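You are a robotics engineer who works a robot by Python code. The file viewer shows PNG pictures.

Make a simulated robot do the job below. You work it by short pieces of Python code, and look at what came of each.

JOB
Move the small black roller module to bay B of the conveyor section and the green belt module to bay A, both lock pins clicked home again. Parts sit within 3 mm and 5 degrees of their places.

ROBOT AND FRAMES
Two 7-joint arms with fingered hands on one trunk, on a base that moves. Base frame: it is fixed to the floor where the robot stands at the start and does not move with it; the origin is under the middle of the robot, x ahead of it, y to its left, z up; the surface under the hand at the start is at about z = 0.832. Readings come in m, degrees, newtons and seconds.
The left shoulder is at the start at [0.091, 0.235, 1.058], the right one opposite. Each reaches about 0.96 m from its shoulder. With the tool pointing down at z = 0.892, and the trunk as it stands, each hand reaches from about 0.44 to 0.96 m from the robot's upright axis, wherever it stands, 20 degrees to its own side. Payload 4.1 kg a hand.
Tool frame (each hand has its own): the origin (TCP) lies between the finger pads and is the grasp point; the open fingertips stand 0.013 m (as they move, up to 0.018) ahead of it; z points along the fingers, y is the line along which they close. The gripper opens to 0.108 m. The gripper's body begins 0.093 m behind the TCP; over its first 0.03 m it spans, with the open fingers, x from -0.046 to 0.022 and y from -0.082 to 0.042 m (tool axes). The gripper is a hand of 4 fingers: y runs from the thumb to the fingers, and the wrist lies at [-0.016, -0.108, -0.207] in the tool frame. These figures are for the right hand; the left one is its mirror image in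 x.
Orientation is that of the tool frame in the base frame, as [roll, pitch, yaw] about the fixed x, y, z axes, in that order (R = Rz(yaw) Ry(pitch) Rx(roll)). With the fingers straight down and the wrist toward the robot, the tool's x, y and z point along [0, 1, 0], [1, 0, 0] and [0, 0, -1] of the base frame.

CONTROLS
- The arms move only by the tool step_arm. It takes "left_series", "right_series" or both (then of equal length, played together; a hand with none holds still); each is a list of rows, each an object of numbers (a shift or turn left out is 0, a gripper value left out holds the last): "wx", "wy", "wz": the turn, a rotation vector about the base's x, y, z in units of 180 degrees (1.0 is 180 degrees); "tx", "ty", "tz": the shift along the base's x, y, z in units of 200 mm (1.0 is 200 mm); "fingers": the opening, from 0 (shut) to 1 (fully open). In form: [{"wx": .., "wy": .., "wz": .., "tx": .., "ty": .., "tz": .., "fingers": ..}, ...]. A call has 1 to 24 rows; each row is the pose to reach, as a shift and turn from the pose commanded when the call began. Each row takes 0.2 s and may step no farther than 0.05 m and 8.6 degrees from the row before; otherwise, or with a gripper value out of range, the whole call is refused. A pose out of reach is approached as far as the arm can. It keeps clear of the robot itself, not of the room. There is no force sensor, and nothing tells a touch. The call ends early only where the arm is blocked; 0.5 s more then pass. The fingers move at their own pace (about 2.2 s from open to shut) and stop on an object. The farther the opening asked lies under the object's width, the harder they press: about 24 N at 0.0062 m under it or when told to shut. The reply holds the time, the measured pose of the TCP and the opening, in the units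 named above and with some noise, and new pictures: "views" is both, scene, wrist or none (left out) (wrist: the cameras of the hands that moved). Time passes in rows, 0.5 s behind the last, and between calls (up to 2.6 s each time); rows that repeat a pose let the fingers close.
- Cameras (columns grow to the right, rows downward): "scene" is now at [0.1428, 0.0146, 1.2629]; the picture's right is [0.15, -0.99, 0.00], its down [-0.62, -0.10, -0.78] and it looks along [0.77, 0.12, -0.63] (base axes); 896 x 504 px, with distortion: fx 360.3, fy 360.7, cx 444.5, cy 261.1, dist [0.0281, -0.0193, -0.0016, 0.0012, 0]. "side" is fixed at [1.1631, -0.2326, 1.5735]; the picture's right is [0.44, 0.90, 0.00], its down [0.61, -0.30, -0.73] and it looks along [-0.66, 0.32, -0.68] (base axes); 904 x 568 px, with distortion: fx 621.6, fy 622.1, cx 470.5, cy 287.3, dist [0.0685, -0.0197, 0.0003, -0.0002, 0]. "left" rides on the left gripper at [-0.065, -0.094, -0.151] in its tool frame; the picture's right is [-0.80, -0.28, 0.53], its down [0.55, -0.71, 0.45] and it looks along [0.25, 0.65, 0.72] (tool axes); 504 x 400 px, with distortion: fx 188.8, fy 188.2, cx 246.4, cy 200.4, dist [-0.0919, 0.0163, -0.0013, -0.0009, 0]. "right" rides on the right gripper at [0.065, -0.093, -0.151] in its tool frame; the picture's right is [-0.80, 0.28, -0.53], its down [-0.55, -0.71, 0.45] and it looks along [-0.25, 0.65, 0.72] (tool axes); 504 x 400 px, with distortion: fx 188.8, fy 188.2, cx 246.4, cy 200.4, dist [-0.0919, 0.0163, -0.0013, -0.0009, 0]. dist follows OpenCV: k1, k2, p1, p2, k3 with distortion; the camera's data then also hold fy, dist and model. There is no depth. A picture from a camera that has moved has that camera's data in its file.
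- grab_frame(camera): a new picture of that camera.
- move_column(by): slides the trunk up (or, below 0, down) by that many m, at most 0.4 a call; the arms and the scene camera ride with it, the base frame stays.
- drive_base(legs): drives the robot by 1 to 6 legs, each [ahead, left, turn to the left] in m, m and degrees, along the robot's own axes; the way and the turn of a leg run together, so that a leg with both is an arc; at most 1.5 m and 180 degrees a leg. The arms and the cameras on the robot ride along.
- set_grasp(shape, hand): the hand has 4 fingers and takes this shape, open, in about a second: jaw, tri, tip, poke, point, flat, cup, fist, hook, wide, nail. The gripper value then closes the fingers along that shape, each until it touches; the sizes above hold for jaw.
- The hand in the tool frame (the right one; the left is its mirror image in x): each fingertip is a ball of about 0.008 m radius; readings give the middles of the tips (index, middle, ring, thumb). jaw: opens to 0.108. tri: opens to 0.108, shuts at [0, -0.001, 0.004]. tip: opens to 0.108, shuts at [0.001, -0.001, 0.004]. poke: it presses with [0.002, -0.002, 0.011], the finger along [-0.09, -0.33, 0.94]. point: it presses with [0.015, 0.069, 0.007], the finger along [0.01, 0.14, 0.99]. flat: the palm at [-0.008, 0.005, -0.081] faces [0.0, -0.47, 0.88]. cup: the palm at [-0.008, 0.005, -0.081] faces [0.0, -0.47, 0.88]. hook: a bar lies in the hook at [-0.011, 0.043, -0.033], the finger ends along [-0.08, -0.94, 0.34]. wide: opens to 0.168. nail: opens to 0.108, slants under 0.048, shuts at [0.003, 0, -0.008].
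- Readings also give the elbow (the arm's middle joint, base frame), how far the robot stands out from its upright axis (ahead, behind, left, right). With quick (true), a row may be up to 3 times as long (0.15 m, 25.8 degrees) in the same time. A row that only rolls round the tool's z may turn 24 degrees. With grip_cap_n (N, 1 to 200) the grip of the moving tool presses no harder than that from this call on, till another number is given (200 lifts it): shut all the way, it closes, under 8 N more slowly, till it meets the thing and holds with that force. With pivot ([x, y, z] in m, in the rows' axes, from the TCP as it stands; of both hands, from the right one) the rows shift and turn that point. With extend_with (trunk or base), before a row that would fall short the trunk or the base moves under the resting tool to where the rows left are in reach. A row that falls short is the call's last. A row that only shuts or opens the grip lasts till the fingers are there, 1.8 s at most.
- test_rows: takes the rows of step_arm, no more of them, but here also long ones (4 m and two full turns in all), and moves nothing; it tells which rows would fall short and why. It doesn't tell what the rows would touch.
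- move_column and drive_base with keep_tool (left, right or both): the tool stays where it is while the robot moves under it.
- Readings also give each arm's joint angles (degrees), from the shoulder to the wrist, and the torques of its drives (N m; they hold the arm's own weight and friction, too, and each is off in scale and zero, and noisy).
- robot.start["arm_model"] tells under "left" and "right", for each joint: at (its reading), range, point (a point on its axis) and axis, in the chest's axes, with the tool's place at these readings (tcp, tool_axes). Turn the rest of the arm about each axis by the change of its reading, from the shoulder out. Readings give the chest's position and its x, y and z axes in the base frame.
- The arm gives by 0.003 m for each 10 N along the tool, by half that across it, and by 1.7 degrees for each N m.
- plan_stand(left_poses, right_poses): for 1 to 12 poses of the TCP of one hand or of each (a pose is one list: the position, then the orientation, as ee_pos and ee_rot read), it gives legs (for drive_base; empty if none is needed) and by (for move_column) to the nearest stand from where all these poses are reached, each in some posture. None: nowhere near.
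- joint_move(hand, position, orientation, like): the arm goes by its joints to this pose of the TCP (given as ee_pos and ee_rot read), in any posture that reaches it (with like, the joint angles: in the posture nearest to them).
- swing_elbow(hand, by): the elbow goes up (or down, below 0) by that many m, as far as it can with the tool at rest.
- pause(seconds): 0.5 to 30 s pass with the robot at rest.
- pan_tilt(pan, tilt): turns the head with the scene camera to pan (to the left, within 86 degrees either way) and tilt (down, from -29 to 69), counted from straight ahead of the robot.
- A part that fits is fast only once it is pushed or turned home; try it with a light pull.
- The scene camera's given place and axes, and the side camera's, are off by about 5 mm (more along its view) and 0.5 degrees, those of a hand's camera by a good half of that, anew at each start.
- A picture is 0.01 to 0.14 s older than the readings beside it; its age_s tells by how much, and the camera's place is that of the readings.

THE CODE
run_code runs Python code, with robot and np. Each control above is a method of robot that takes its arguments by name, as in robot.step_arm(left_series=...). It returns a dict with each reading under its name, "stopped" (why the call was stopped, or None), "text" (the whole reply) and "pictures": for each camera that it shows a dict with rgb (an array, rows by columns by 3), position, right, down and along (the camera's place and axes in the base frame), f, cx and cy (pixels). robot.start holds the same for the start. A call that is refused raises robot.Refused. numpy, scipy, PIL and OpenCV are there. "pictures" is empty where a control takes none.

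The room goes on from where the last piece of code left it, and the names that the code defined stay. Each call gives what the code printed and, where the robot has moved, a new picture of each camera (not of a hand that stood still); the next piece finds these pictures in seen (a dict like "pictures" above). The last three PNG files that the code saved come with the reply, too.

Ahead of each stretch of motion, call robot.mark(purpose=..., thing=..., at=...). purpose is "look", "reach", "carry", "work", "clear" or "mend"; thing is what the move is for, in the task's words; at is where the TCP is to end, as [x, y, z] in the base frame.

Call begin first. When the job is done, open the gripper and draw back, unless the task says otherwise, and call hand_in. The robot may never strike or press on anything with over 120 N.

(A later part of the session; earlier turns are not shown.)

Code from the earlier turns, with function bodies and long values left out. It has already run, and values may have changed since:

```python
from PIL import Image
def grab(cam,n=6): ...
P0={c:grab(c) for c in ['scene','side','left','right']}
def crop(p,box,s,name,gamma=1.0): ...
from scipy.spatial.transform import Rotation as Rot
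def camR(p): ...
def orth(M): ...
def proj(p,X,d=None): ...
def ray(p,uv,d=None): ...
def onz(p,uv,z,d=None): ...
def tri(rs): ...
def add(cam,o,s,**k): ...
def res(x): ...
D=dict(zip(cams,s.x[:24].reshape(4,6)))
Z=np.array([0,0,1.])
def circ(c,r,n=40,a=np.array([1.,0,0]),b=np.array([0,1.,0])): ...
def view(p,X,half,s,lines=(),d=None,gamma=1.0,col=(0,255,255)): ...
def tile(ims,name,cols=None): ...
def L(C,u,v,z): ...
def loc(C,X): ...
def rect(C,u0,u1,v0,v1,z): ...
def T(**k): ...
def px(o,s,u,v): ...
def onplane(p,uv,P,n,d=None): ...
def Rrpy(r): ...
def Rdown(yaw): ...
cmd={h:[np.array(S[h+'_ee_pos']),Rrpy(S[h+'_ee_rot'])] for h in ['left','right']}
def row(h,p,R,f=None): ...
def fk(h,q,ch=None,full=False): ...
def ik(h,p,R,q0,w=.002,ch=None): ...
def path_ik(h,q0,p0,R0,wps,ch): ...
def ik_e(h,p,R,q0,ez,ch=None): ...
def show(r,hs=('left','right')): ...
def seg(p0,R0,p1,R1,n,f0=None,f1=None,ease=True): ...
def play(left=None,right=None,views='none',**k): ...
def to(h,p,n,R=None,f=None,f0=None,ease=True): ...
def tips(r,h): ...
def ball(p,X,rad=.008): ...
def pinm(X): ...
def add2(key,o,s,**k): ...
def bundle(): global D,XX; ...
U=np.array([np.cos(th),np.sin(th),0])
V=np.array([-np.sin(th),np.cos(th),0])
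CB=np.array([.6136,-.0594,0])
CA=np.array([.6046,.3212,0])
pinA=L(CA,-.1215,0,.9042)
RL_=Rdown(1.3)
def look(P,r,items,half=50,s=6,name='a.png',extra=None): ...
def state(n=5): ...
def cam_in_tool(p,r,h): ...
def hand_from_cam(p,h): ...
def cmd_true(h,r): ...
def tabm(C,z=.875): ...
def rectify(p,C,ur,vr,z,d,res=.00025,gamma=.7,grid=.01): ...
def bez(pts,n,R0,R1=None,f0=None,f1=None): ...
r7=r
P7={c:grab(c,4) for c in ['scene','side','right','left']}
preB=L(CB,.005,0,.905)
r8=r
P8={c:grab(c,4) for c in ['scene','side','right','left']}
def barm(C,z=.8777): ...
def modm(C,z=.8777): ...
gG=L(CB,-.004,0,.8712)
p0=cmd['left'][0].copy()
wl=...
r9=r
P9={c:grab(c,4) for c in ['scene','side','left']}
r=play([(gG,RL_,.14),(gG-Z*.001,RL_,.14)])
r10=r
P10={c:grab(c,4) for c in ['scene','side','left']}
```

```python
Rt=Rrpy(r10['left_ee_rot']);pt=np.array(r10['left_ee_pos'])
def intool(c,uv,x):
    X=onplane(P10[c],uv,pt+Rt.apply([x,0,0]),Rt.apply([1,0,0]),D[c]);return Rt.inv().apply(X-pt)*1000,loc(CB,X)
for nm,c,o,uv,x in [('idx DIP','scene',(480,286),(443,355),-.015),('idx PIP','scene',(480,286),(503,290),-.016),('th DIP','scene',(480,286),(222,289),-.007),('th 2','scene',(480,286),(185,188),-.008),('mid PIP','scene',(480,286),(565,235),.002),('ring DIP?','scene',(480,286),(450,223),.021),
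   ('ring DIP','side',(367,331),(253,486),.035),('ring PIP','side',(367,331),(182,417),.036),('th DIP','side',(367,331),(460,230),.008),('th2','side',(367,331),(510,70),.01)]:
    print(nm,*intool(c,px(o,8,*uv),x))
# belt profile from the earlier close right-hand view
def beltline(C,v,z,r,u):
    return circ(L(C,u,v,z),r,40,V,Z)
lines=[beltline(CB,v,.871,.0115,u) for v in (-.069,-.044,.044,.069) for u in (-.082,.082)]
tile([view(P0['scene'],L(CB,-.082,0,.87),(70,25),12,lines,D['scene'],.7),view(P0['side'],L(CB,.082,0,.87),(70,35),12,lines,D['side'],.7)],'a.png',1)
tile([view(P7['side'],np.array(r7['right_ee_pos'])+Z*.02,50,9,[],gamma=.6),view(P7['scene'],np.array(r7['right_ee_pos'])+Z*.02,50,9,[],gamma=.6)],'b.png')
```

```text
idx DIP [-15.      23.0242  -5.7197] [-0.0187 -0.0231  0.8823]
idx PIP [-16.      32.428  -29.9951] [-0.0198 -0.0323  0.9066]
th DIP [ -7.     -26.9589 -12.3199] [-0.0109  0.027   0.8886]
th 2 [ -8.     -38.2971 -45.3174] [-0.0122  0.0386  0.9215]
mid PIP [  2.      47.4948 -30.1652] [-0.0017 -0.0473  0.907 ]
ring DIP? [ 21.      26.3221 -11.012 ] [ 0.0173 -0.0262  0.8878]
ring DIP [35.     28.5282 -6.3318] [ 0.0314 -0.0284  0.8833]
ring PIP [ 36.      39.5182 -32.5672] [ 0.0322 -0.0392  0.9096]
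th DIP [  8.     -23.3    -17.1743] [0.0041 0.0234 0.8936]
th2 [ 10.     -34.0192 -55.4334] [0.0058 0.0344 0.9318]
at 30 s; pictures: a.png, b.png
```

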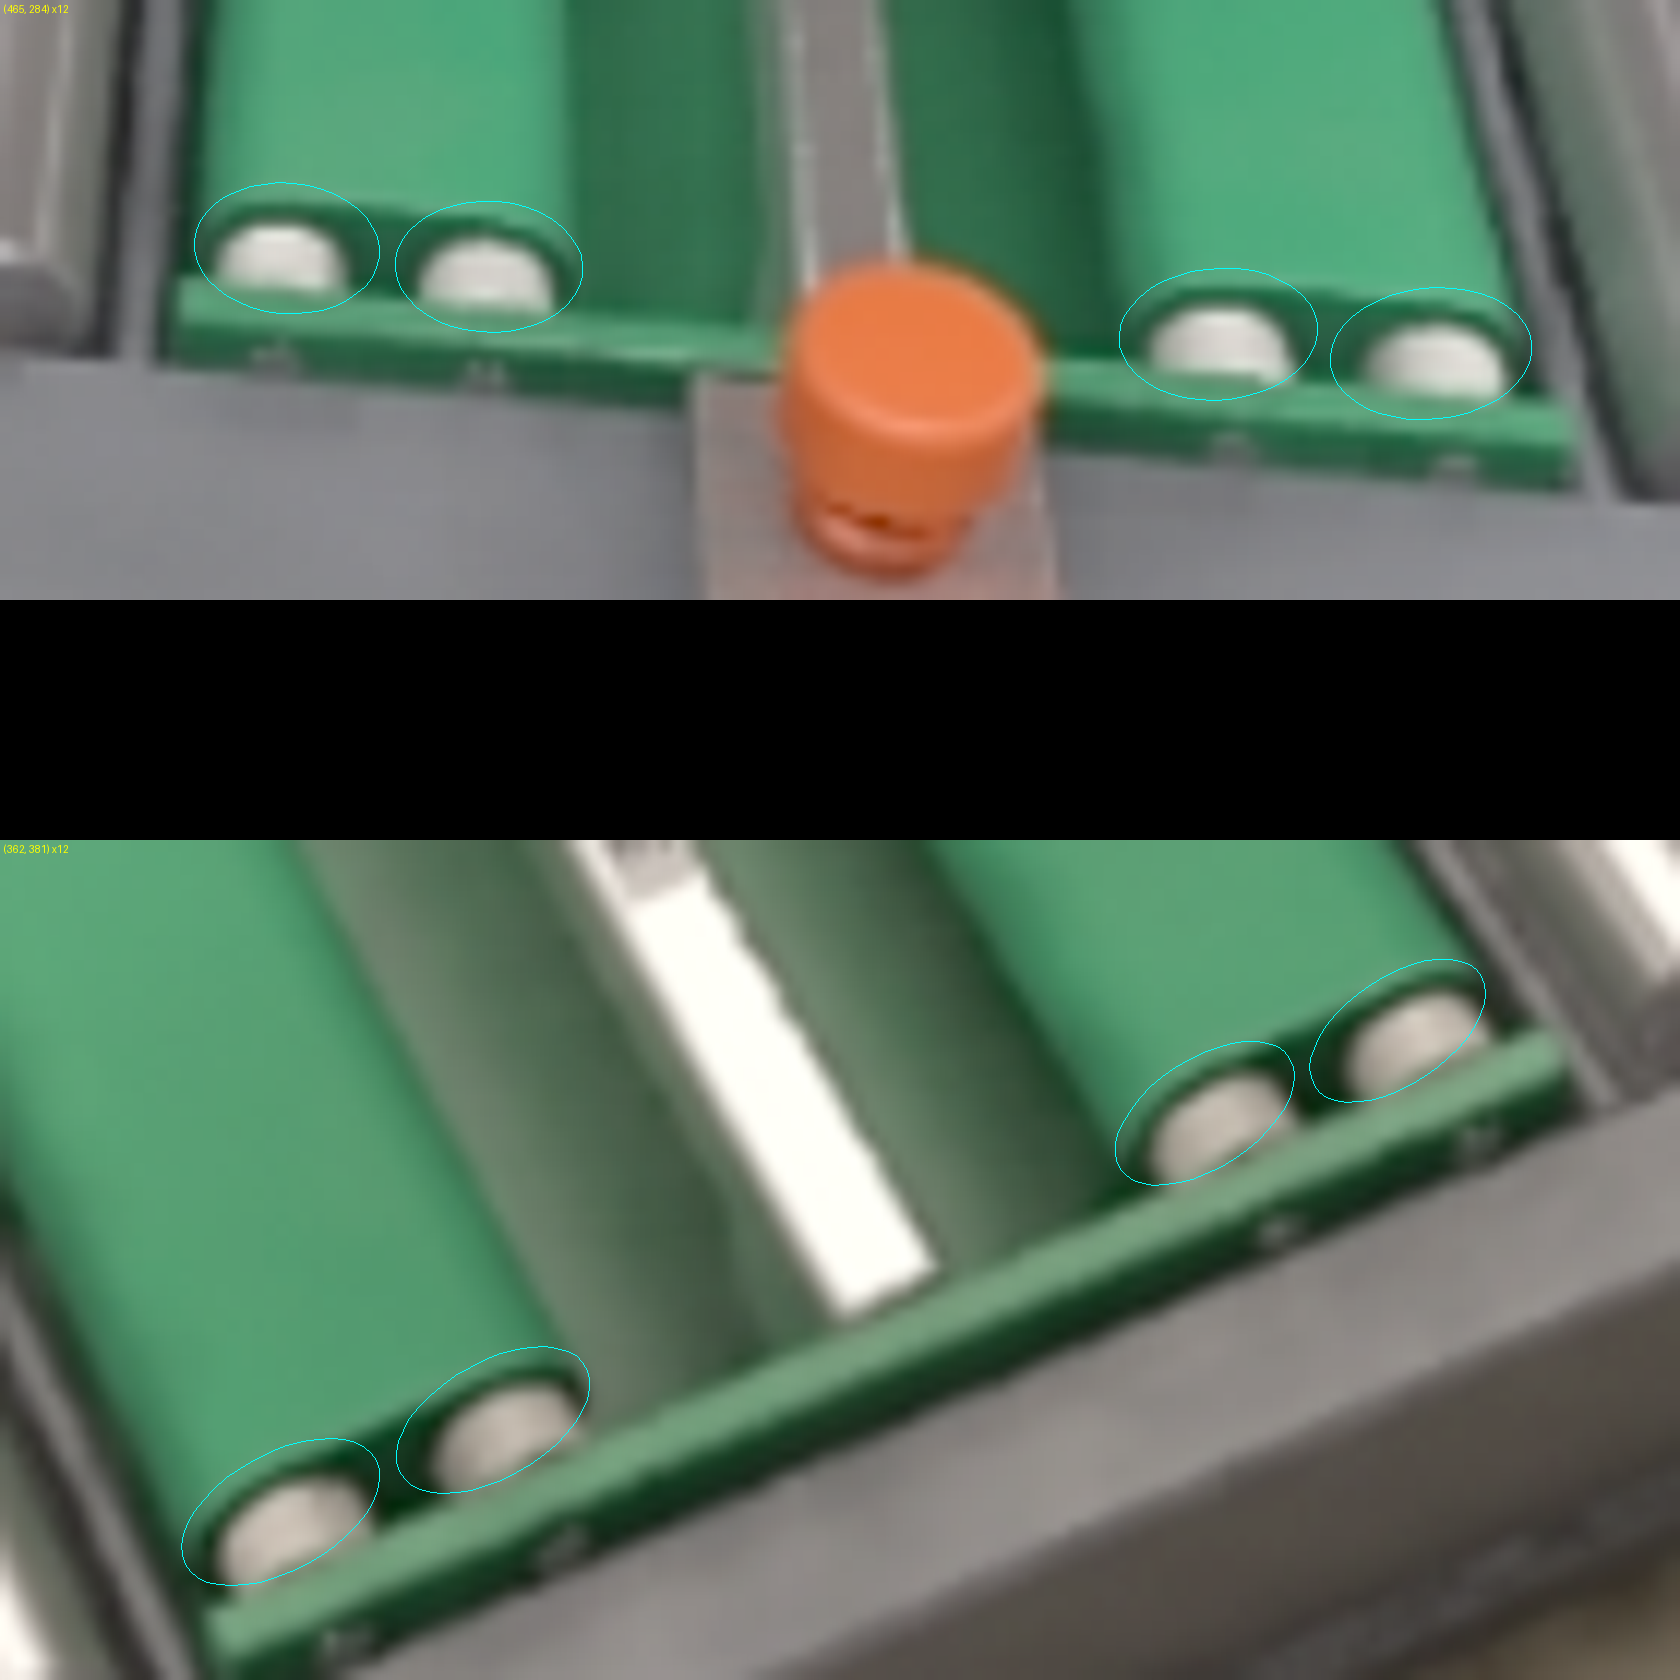

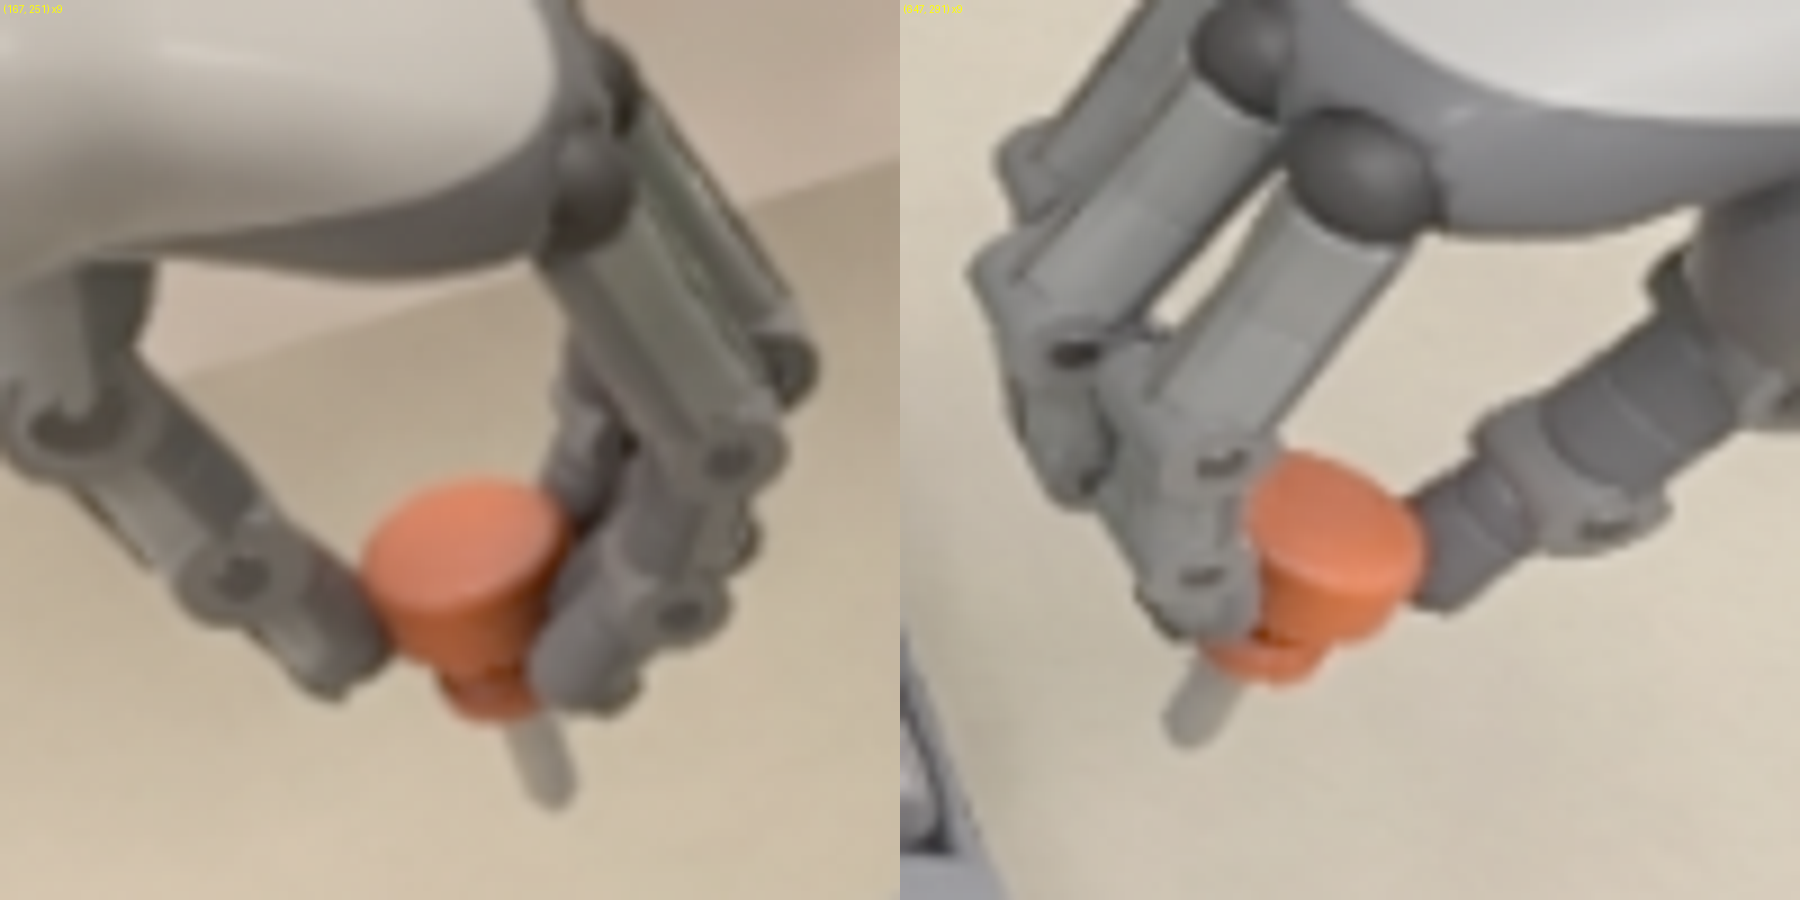

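```python
RB=Rot.from_rotvec(-np.radians(9)*U)*RL_
gG=L(CB,-.004,.0005,.8712)
robot.mark(purpose='mend',thing='deeper grip on the lift bar of the green belt module',at=list(gG))
p0=cmd['left'][0].copy()
wl=[(L(CB,-.004,.0005,.8735),Rot.from_rotvec(-np.radians(4.5)*U)*RL_,None),(L(CB,-.004,.0005,.8725),RB,None),(gG,RB,None),(gG,RB,None),(gG,RB,0.)]
r=play(wl);r11=r
print(np.array([loc(CB,t) for t in tips(r,'left')]))
P11={c:grab(c,4) for c in ['scene','side','left']}
tile([view(P11[c],gG,40,8,[ball(P11[c],t) for t in tips(r11,'left')],D[c],.6) for c in ['scene','side','left']],'a.png',3)
```

```text
left err mm [0.1 0.9 1.2] deg [ 0.2 -0.2  0. ]
stopped None t 31.7 chest [0.0044, -0.0009, 1.1716]
left [0.6097, -0.0581, 0.8724] [171.2, -0.2, 1.3] w 0.013 elbow [0.3973, 0.3338, 0.9763] 
   q [51.3, 25.5, -43.8, 99.2, 75.7, -68.6, -24.1] tq [21.7, 3.23, 8.53, 4.54, -0.11, 0.36, 0.16] 
   tips [[-0.0083, 0.0132, 0.0039], [0.0093, 0.0139, 0.0032], [0.0268, 0.0142, 0.0007], [-0.0016, -0.0106, 0.0017]]
[[-0.0122 -0.0123  0.8705]
 [ 0.0054 -0.0128  0.8714]
 [ 0.0229 -0.0128  0.874 ]
 [-0.0055  0.0116  0.8691]]
at 32 s; pictures: scene, left, side, a.png
```

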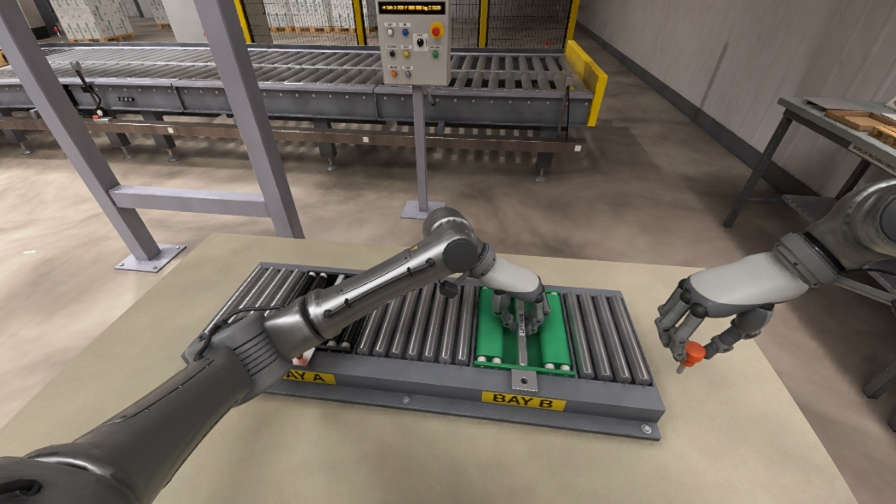

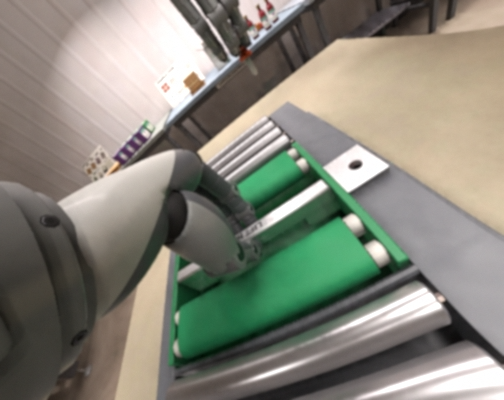

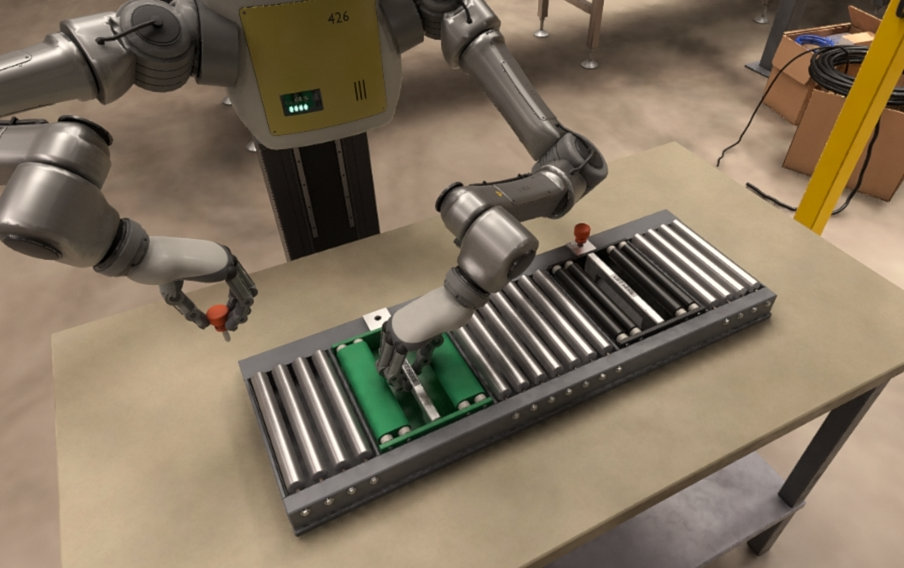

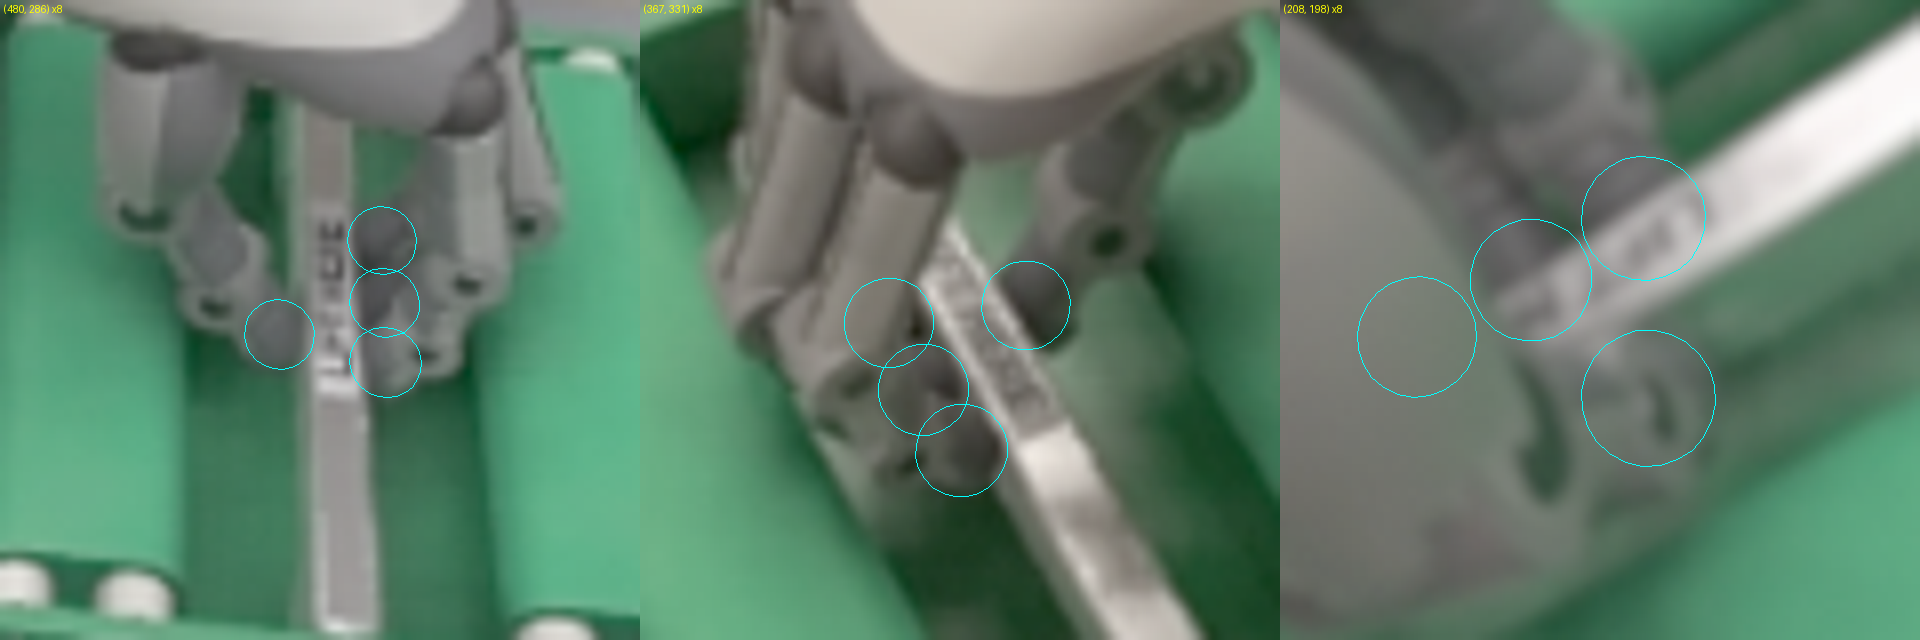

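```python
robot.mark(purpose='carry',thing='green belt module, out of bay B',at=list(gG+Z*.07))
r=play(to('left',gG+Z*.025,5));r12=r
P12={c:grab(c,4) for c in ['scene','side','left','right']}
dz=r12['left_ee_pos'][2]-r11['left_ee_pos'][2];print(dz)
tile([view(P12[c],gG+Z*.02,(90,90),5,modm(CB,.8777+dz),D[c],.7) for c in ['scene','side']],'a.png',2)
def diffim(a,b,name):
    x=np.dstack([a['rgb'].mean(2),b['rgb'].mean(2),b['rgb'].mean(2)]).astype(np.uint8);Image.fromarray(x).resize((x.shape[1]*2,x.shape[0]*2),Image.BICUBIC).save(name)
diffim(P11['left'],P12['left'],'b.png')
```

```text
left err mm [ 1.2 -0.  -1.1] deg [-0.   0.2  0.1]
stopped None t 33.2 chest [0.0073, -0.001, 1.1716]
left [0.6108, -0.059, 0.8951] [171.0, 0.2, 1.4] w 0.0112 elbow [0.404, 0.3368, 0.9878] 
   q [52.9, 26.1, -42.6, 100.5, 77.0, -70.0, -22.2] tq [28.43, 2.62, 13.86, 7.5, -0.33, 2.24, 0.26] 
   tips [[-0.0088, 0.0118, 0.005], [0.0102, 0.0135, 0.0038], [0.0268, 0.0142, 0.0007], [-0.0005, -0.0123, 0.002]]
0.022700000000000053
at 33 s; pictures: scene, left, side, a.png, b.png
```

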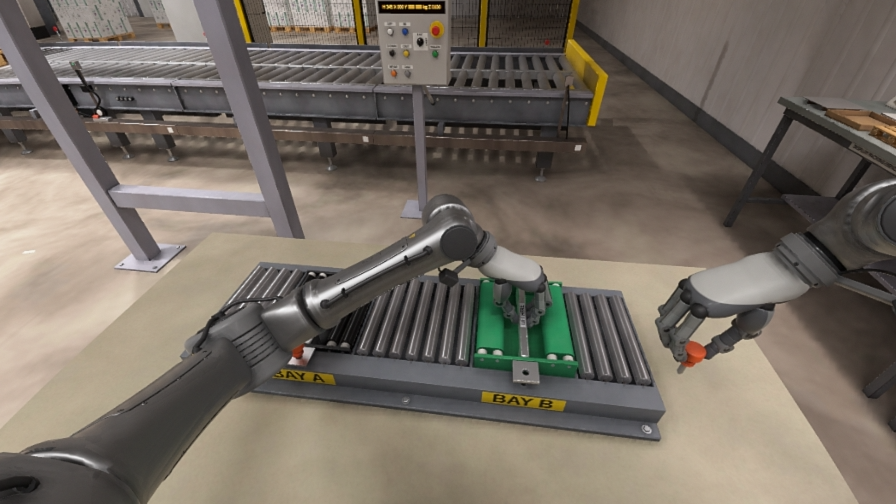

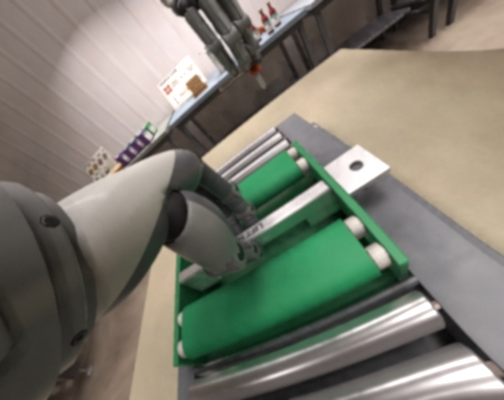

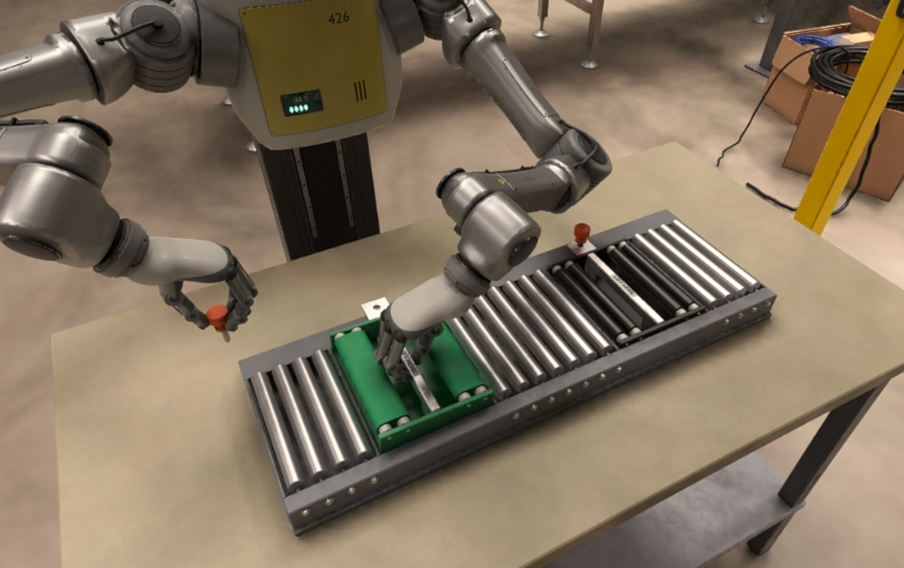

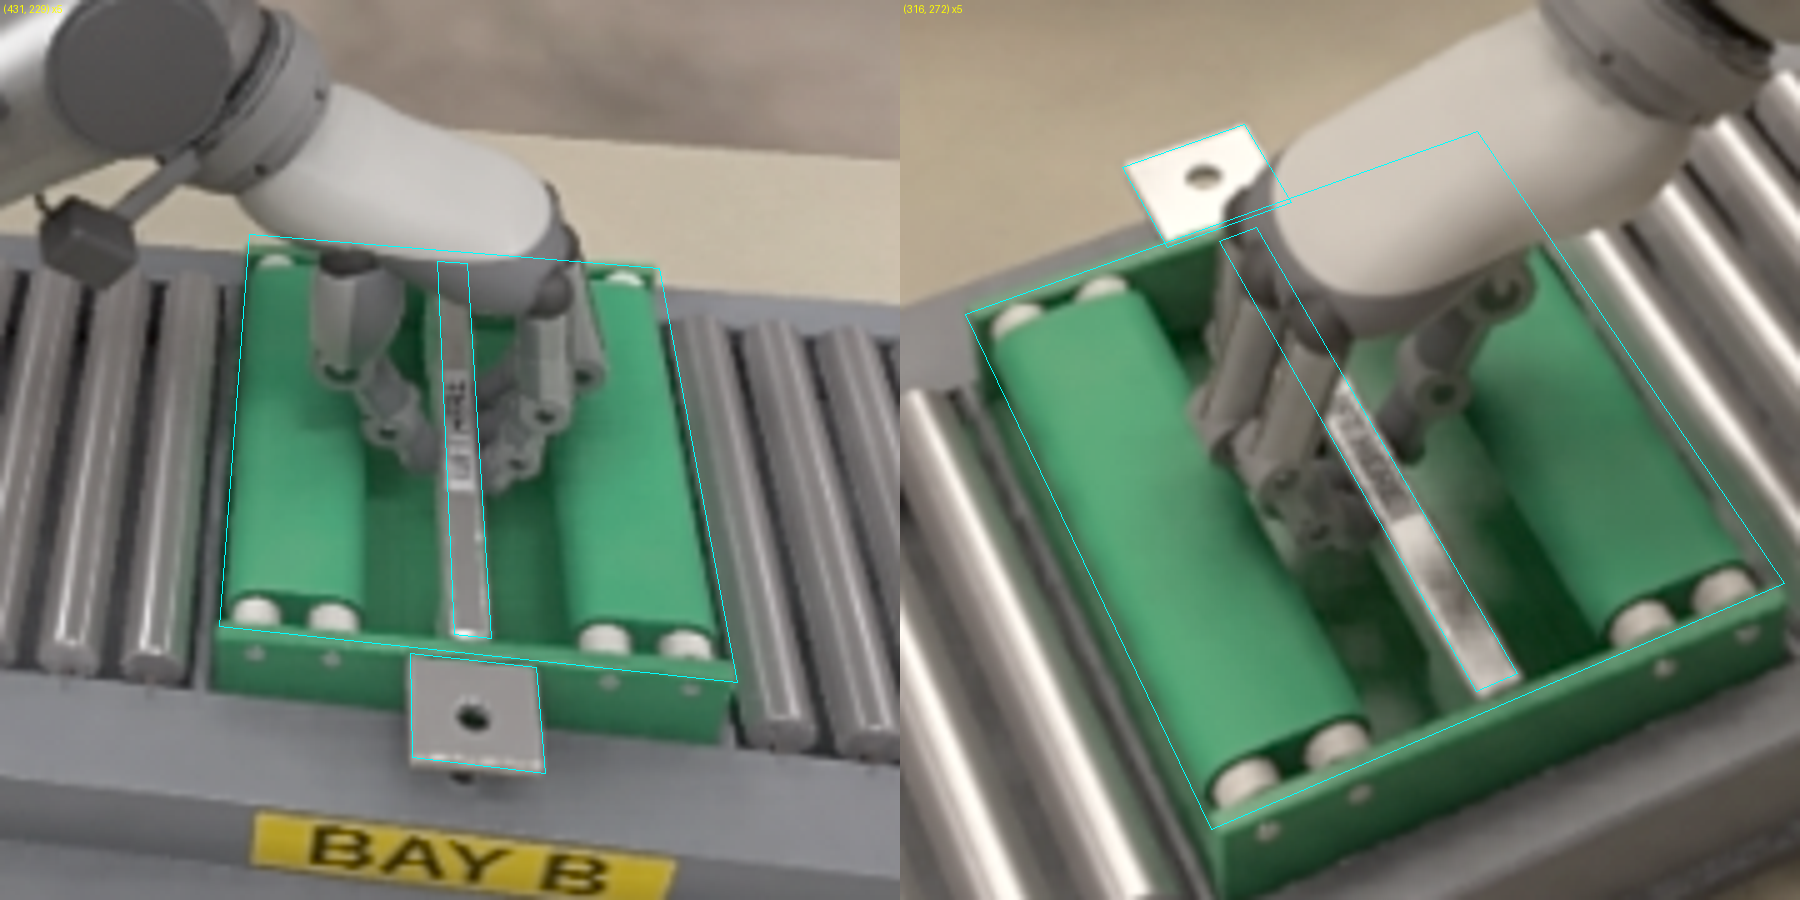

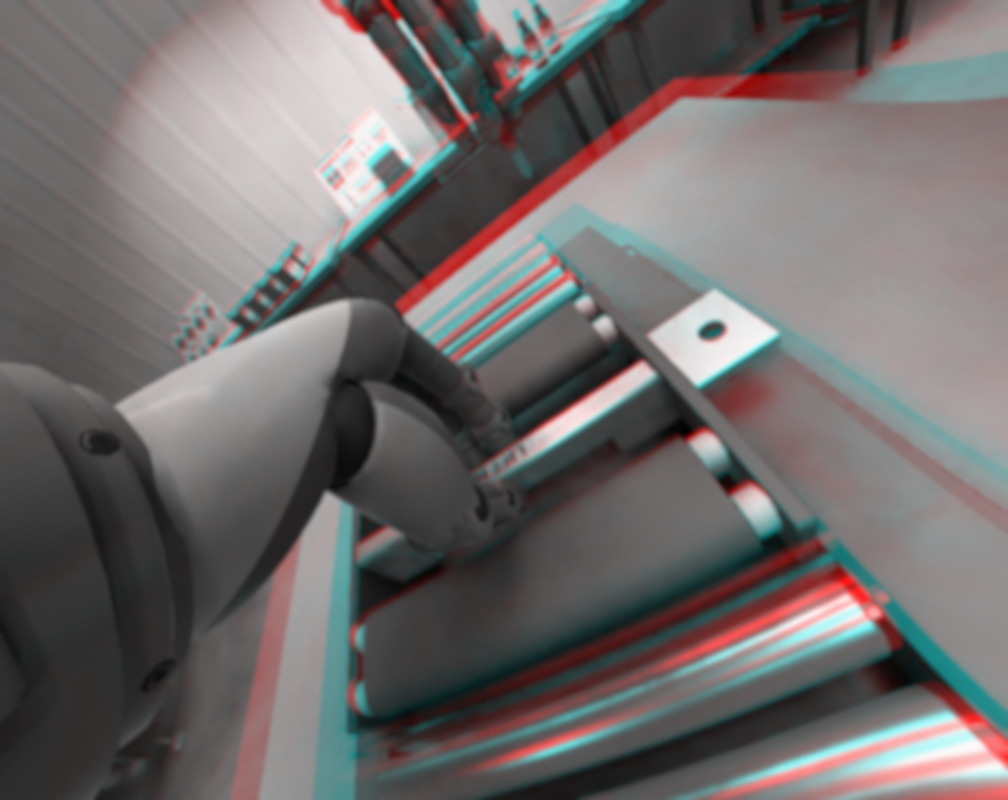

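```python
CM=(CA+CB)/2
p0=cmd['left'][0].copy();pM=gG+(CM-CB)
robot.mark(purpose='carry',thing='green belt module to the rollers between the bays',at=list(pM+Z*.048))
w1=seg(p0,RB,gG+Z*.062,RB,4,ease=False)
w2=bez([gG+Z*.062,gG+Z*.09,gG+Z*.085+V*.03,pM+Z*.085,pM+Z*.066],12,RB)
r=play(w1+w2);r13=r
P13={c:grab(c,4) for c in ['scene','side','left','right']}
dz=r13['left_ee_pos'][2]-r11['left_ee_pos'][2];print(dz)
tile([view(P13[c],pM+Z*.05,(100,90),5,modm(CM,.8777+dz)+[rect(CM,-.0985,.0985,-.082,.082,.835+dz)],D[c],.7) for c in ['scene','side']],'a.png',2)
tile([view(P13[c],CB+Z*.86,(90,90),5,modm(CB,.867),D[c],.7) for c in ['scene','side']],'b.png',2)
```

```text
left err mm [-0.8  2.2  0.5] deg [-0.1  0.2  0.1]
stopped None t 37.6 chest [0.006, -0.0004, 1.1733]
left [0.6043, 0.1335, 0.9377] [170.9, 0.2, 1.4] w 0.011 elbow [0.3493, 0.4639, 1.0153] 
   q [44.7, 45.1, -27.3, 108.0, 93.8, -78.7, -33.0] tq [26.53, 9.31, 14.3, 5.34, 0.2, 1.81, 0.19] 
   tips [[-0.0088, 0.0118, 0.005], [0.0102, 0.0135, 0.0038], [0.0278, 0.0136, -0.0001], [-0.0005, -0.0123, 0.002]]
0.06530000000000002
at 38 s; pictures: scene, left, side, a.png, b.png
```

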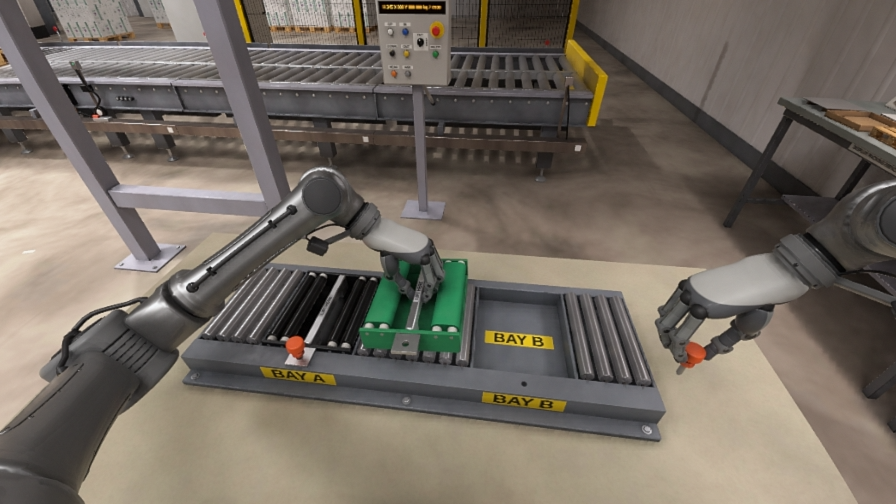

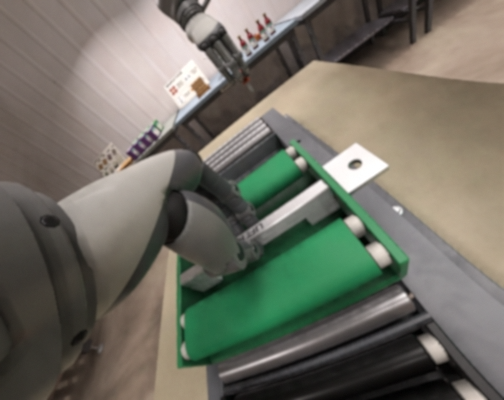

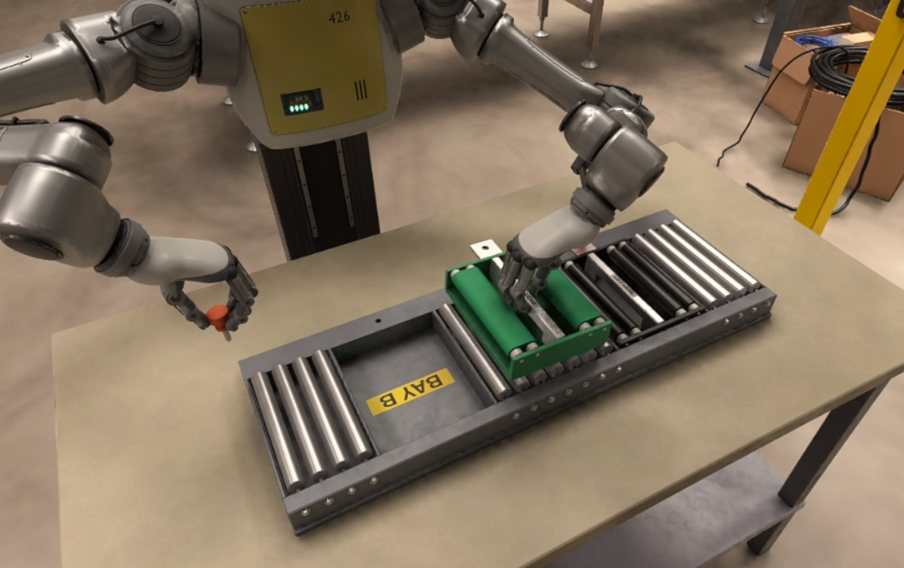

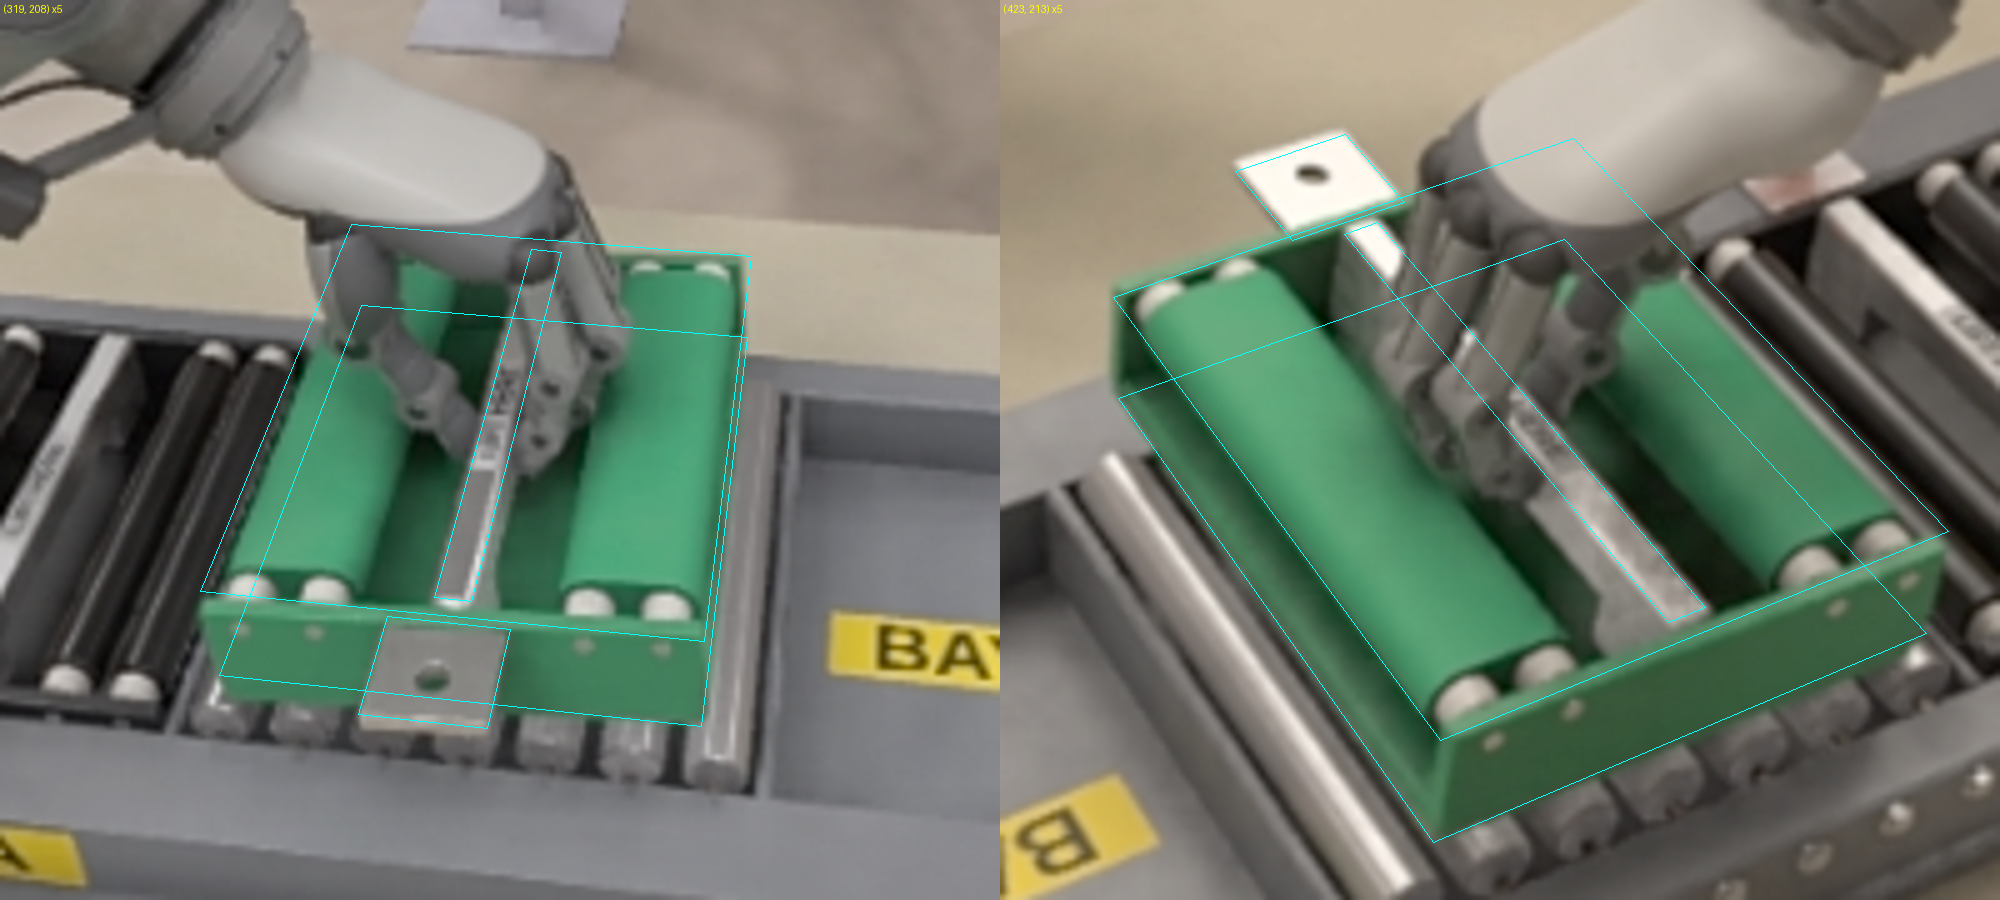

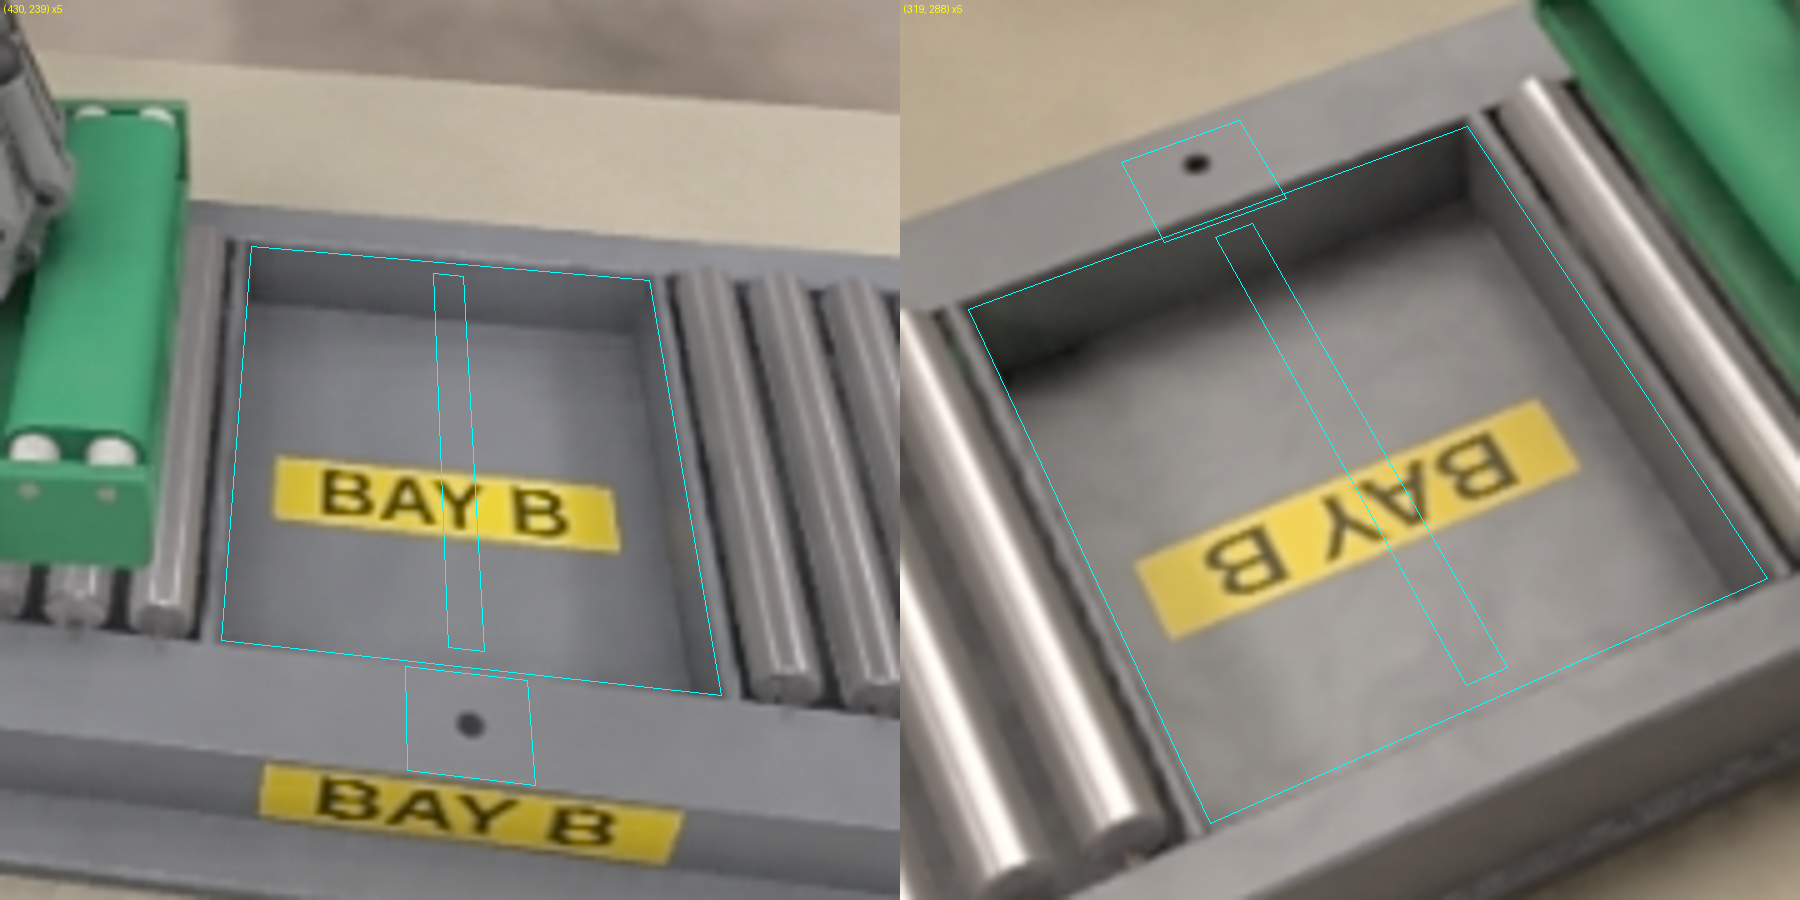

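```python
pS=pM.copy();pS[2]=.9190;pS[1]-=.001
robot.mark(purpose='carry',thing='green belt module to the rollers between the bays',at=list(pS))
r=play(to('left',pS,5));r14=r
P14={c:grab(c,3) for c in ['scene','side','left']}
tile([view(P14[c],pM+Z*.04,(100,90),5,modm(CM,.926)+[rect(CM,-.0985,.0985,-.082,.082,.882)],D[c],.7) for c in ['scene','side']],'a.png',2)
```

```text
left err mm [-0.3 -0.2  5.2] deg [ 0.  -0.1  0. ]
stopped None t 39.1 chest [0.0046, -0.0009, 1.174]
left [0.6048, 0.1301, 0.9242] [171.0, -0.1, 1.3] w 0.0107 elbow [0.3488, 0.463, 1.0054] 
   q [43.9, 44.3, -28.1, 107.1, 92.6, -77.9, -34.4] tq [20.63, 9.59, 9.62, 3.46, -0.13, 0.58, 0.13] 
   tips [[-0.0088, 0.0118, 0.005], [0.0102, 0.0135, 0.0038], [0.0278, 0.0136, -0.0001], [-0.0005, -0.0123, 0.002]]
at 39 s; pictures: scene, left, side, a.png
```

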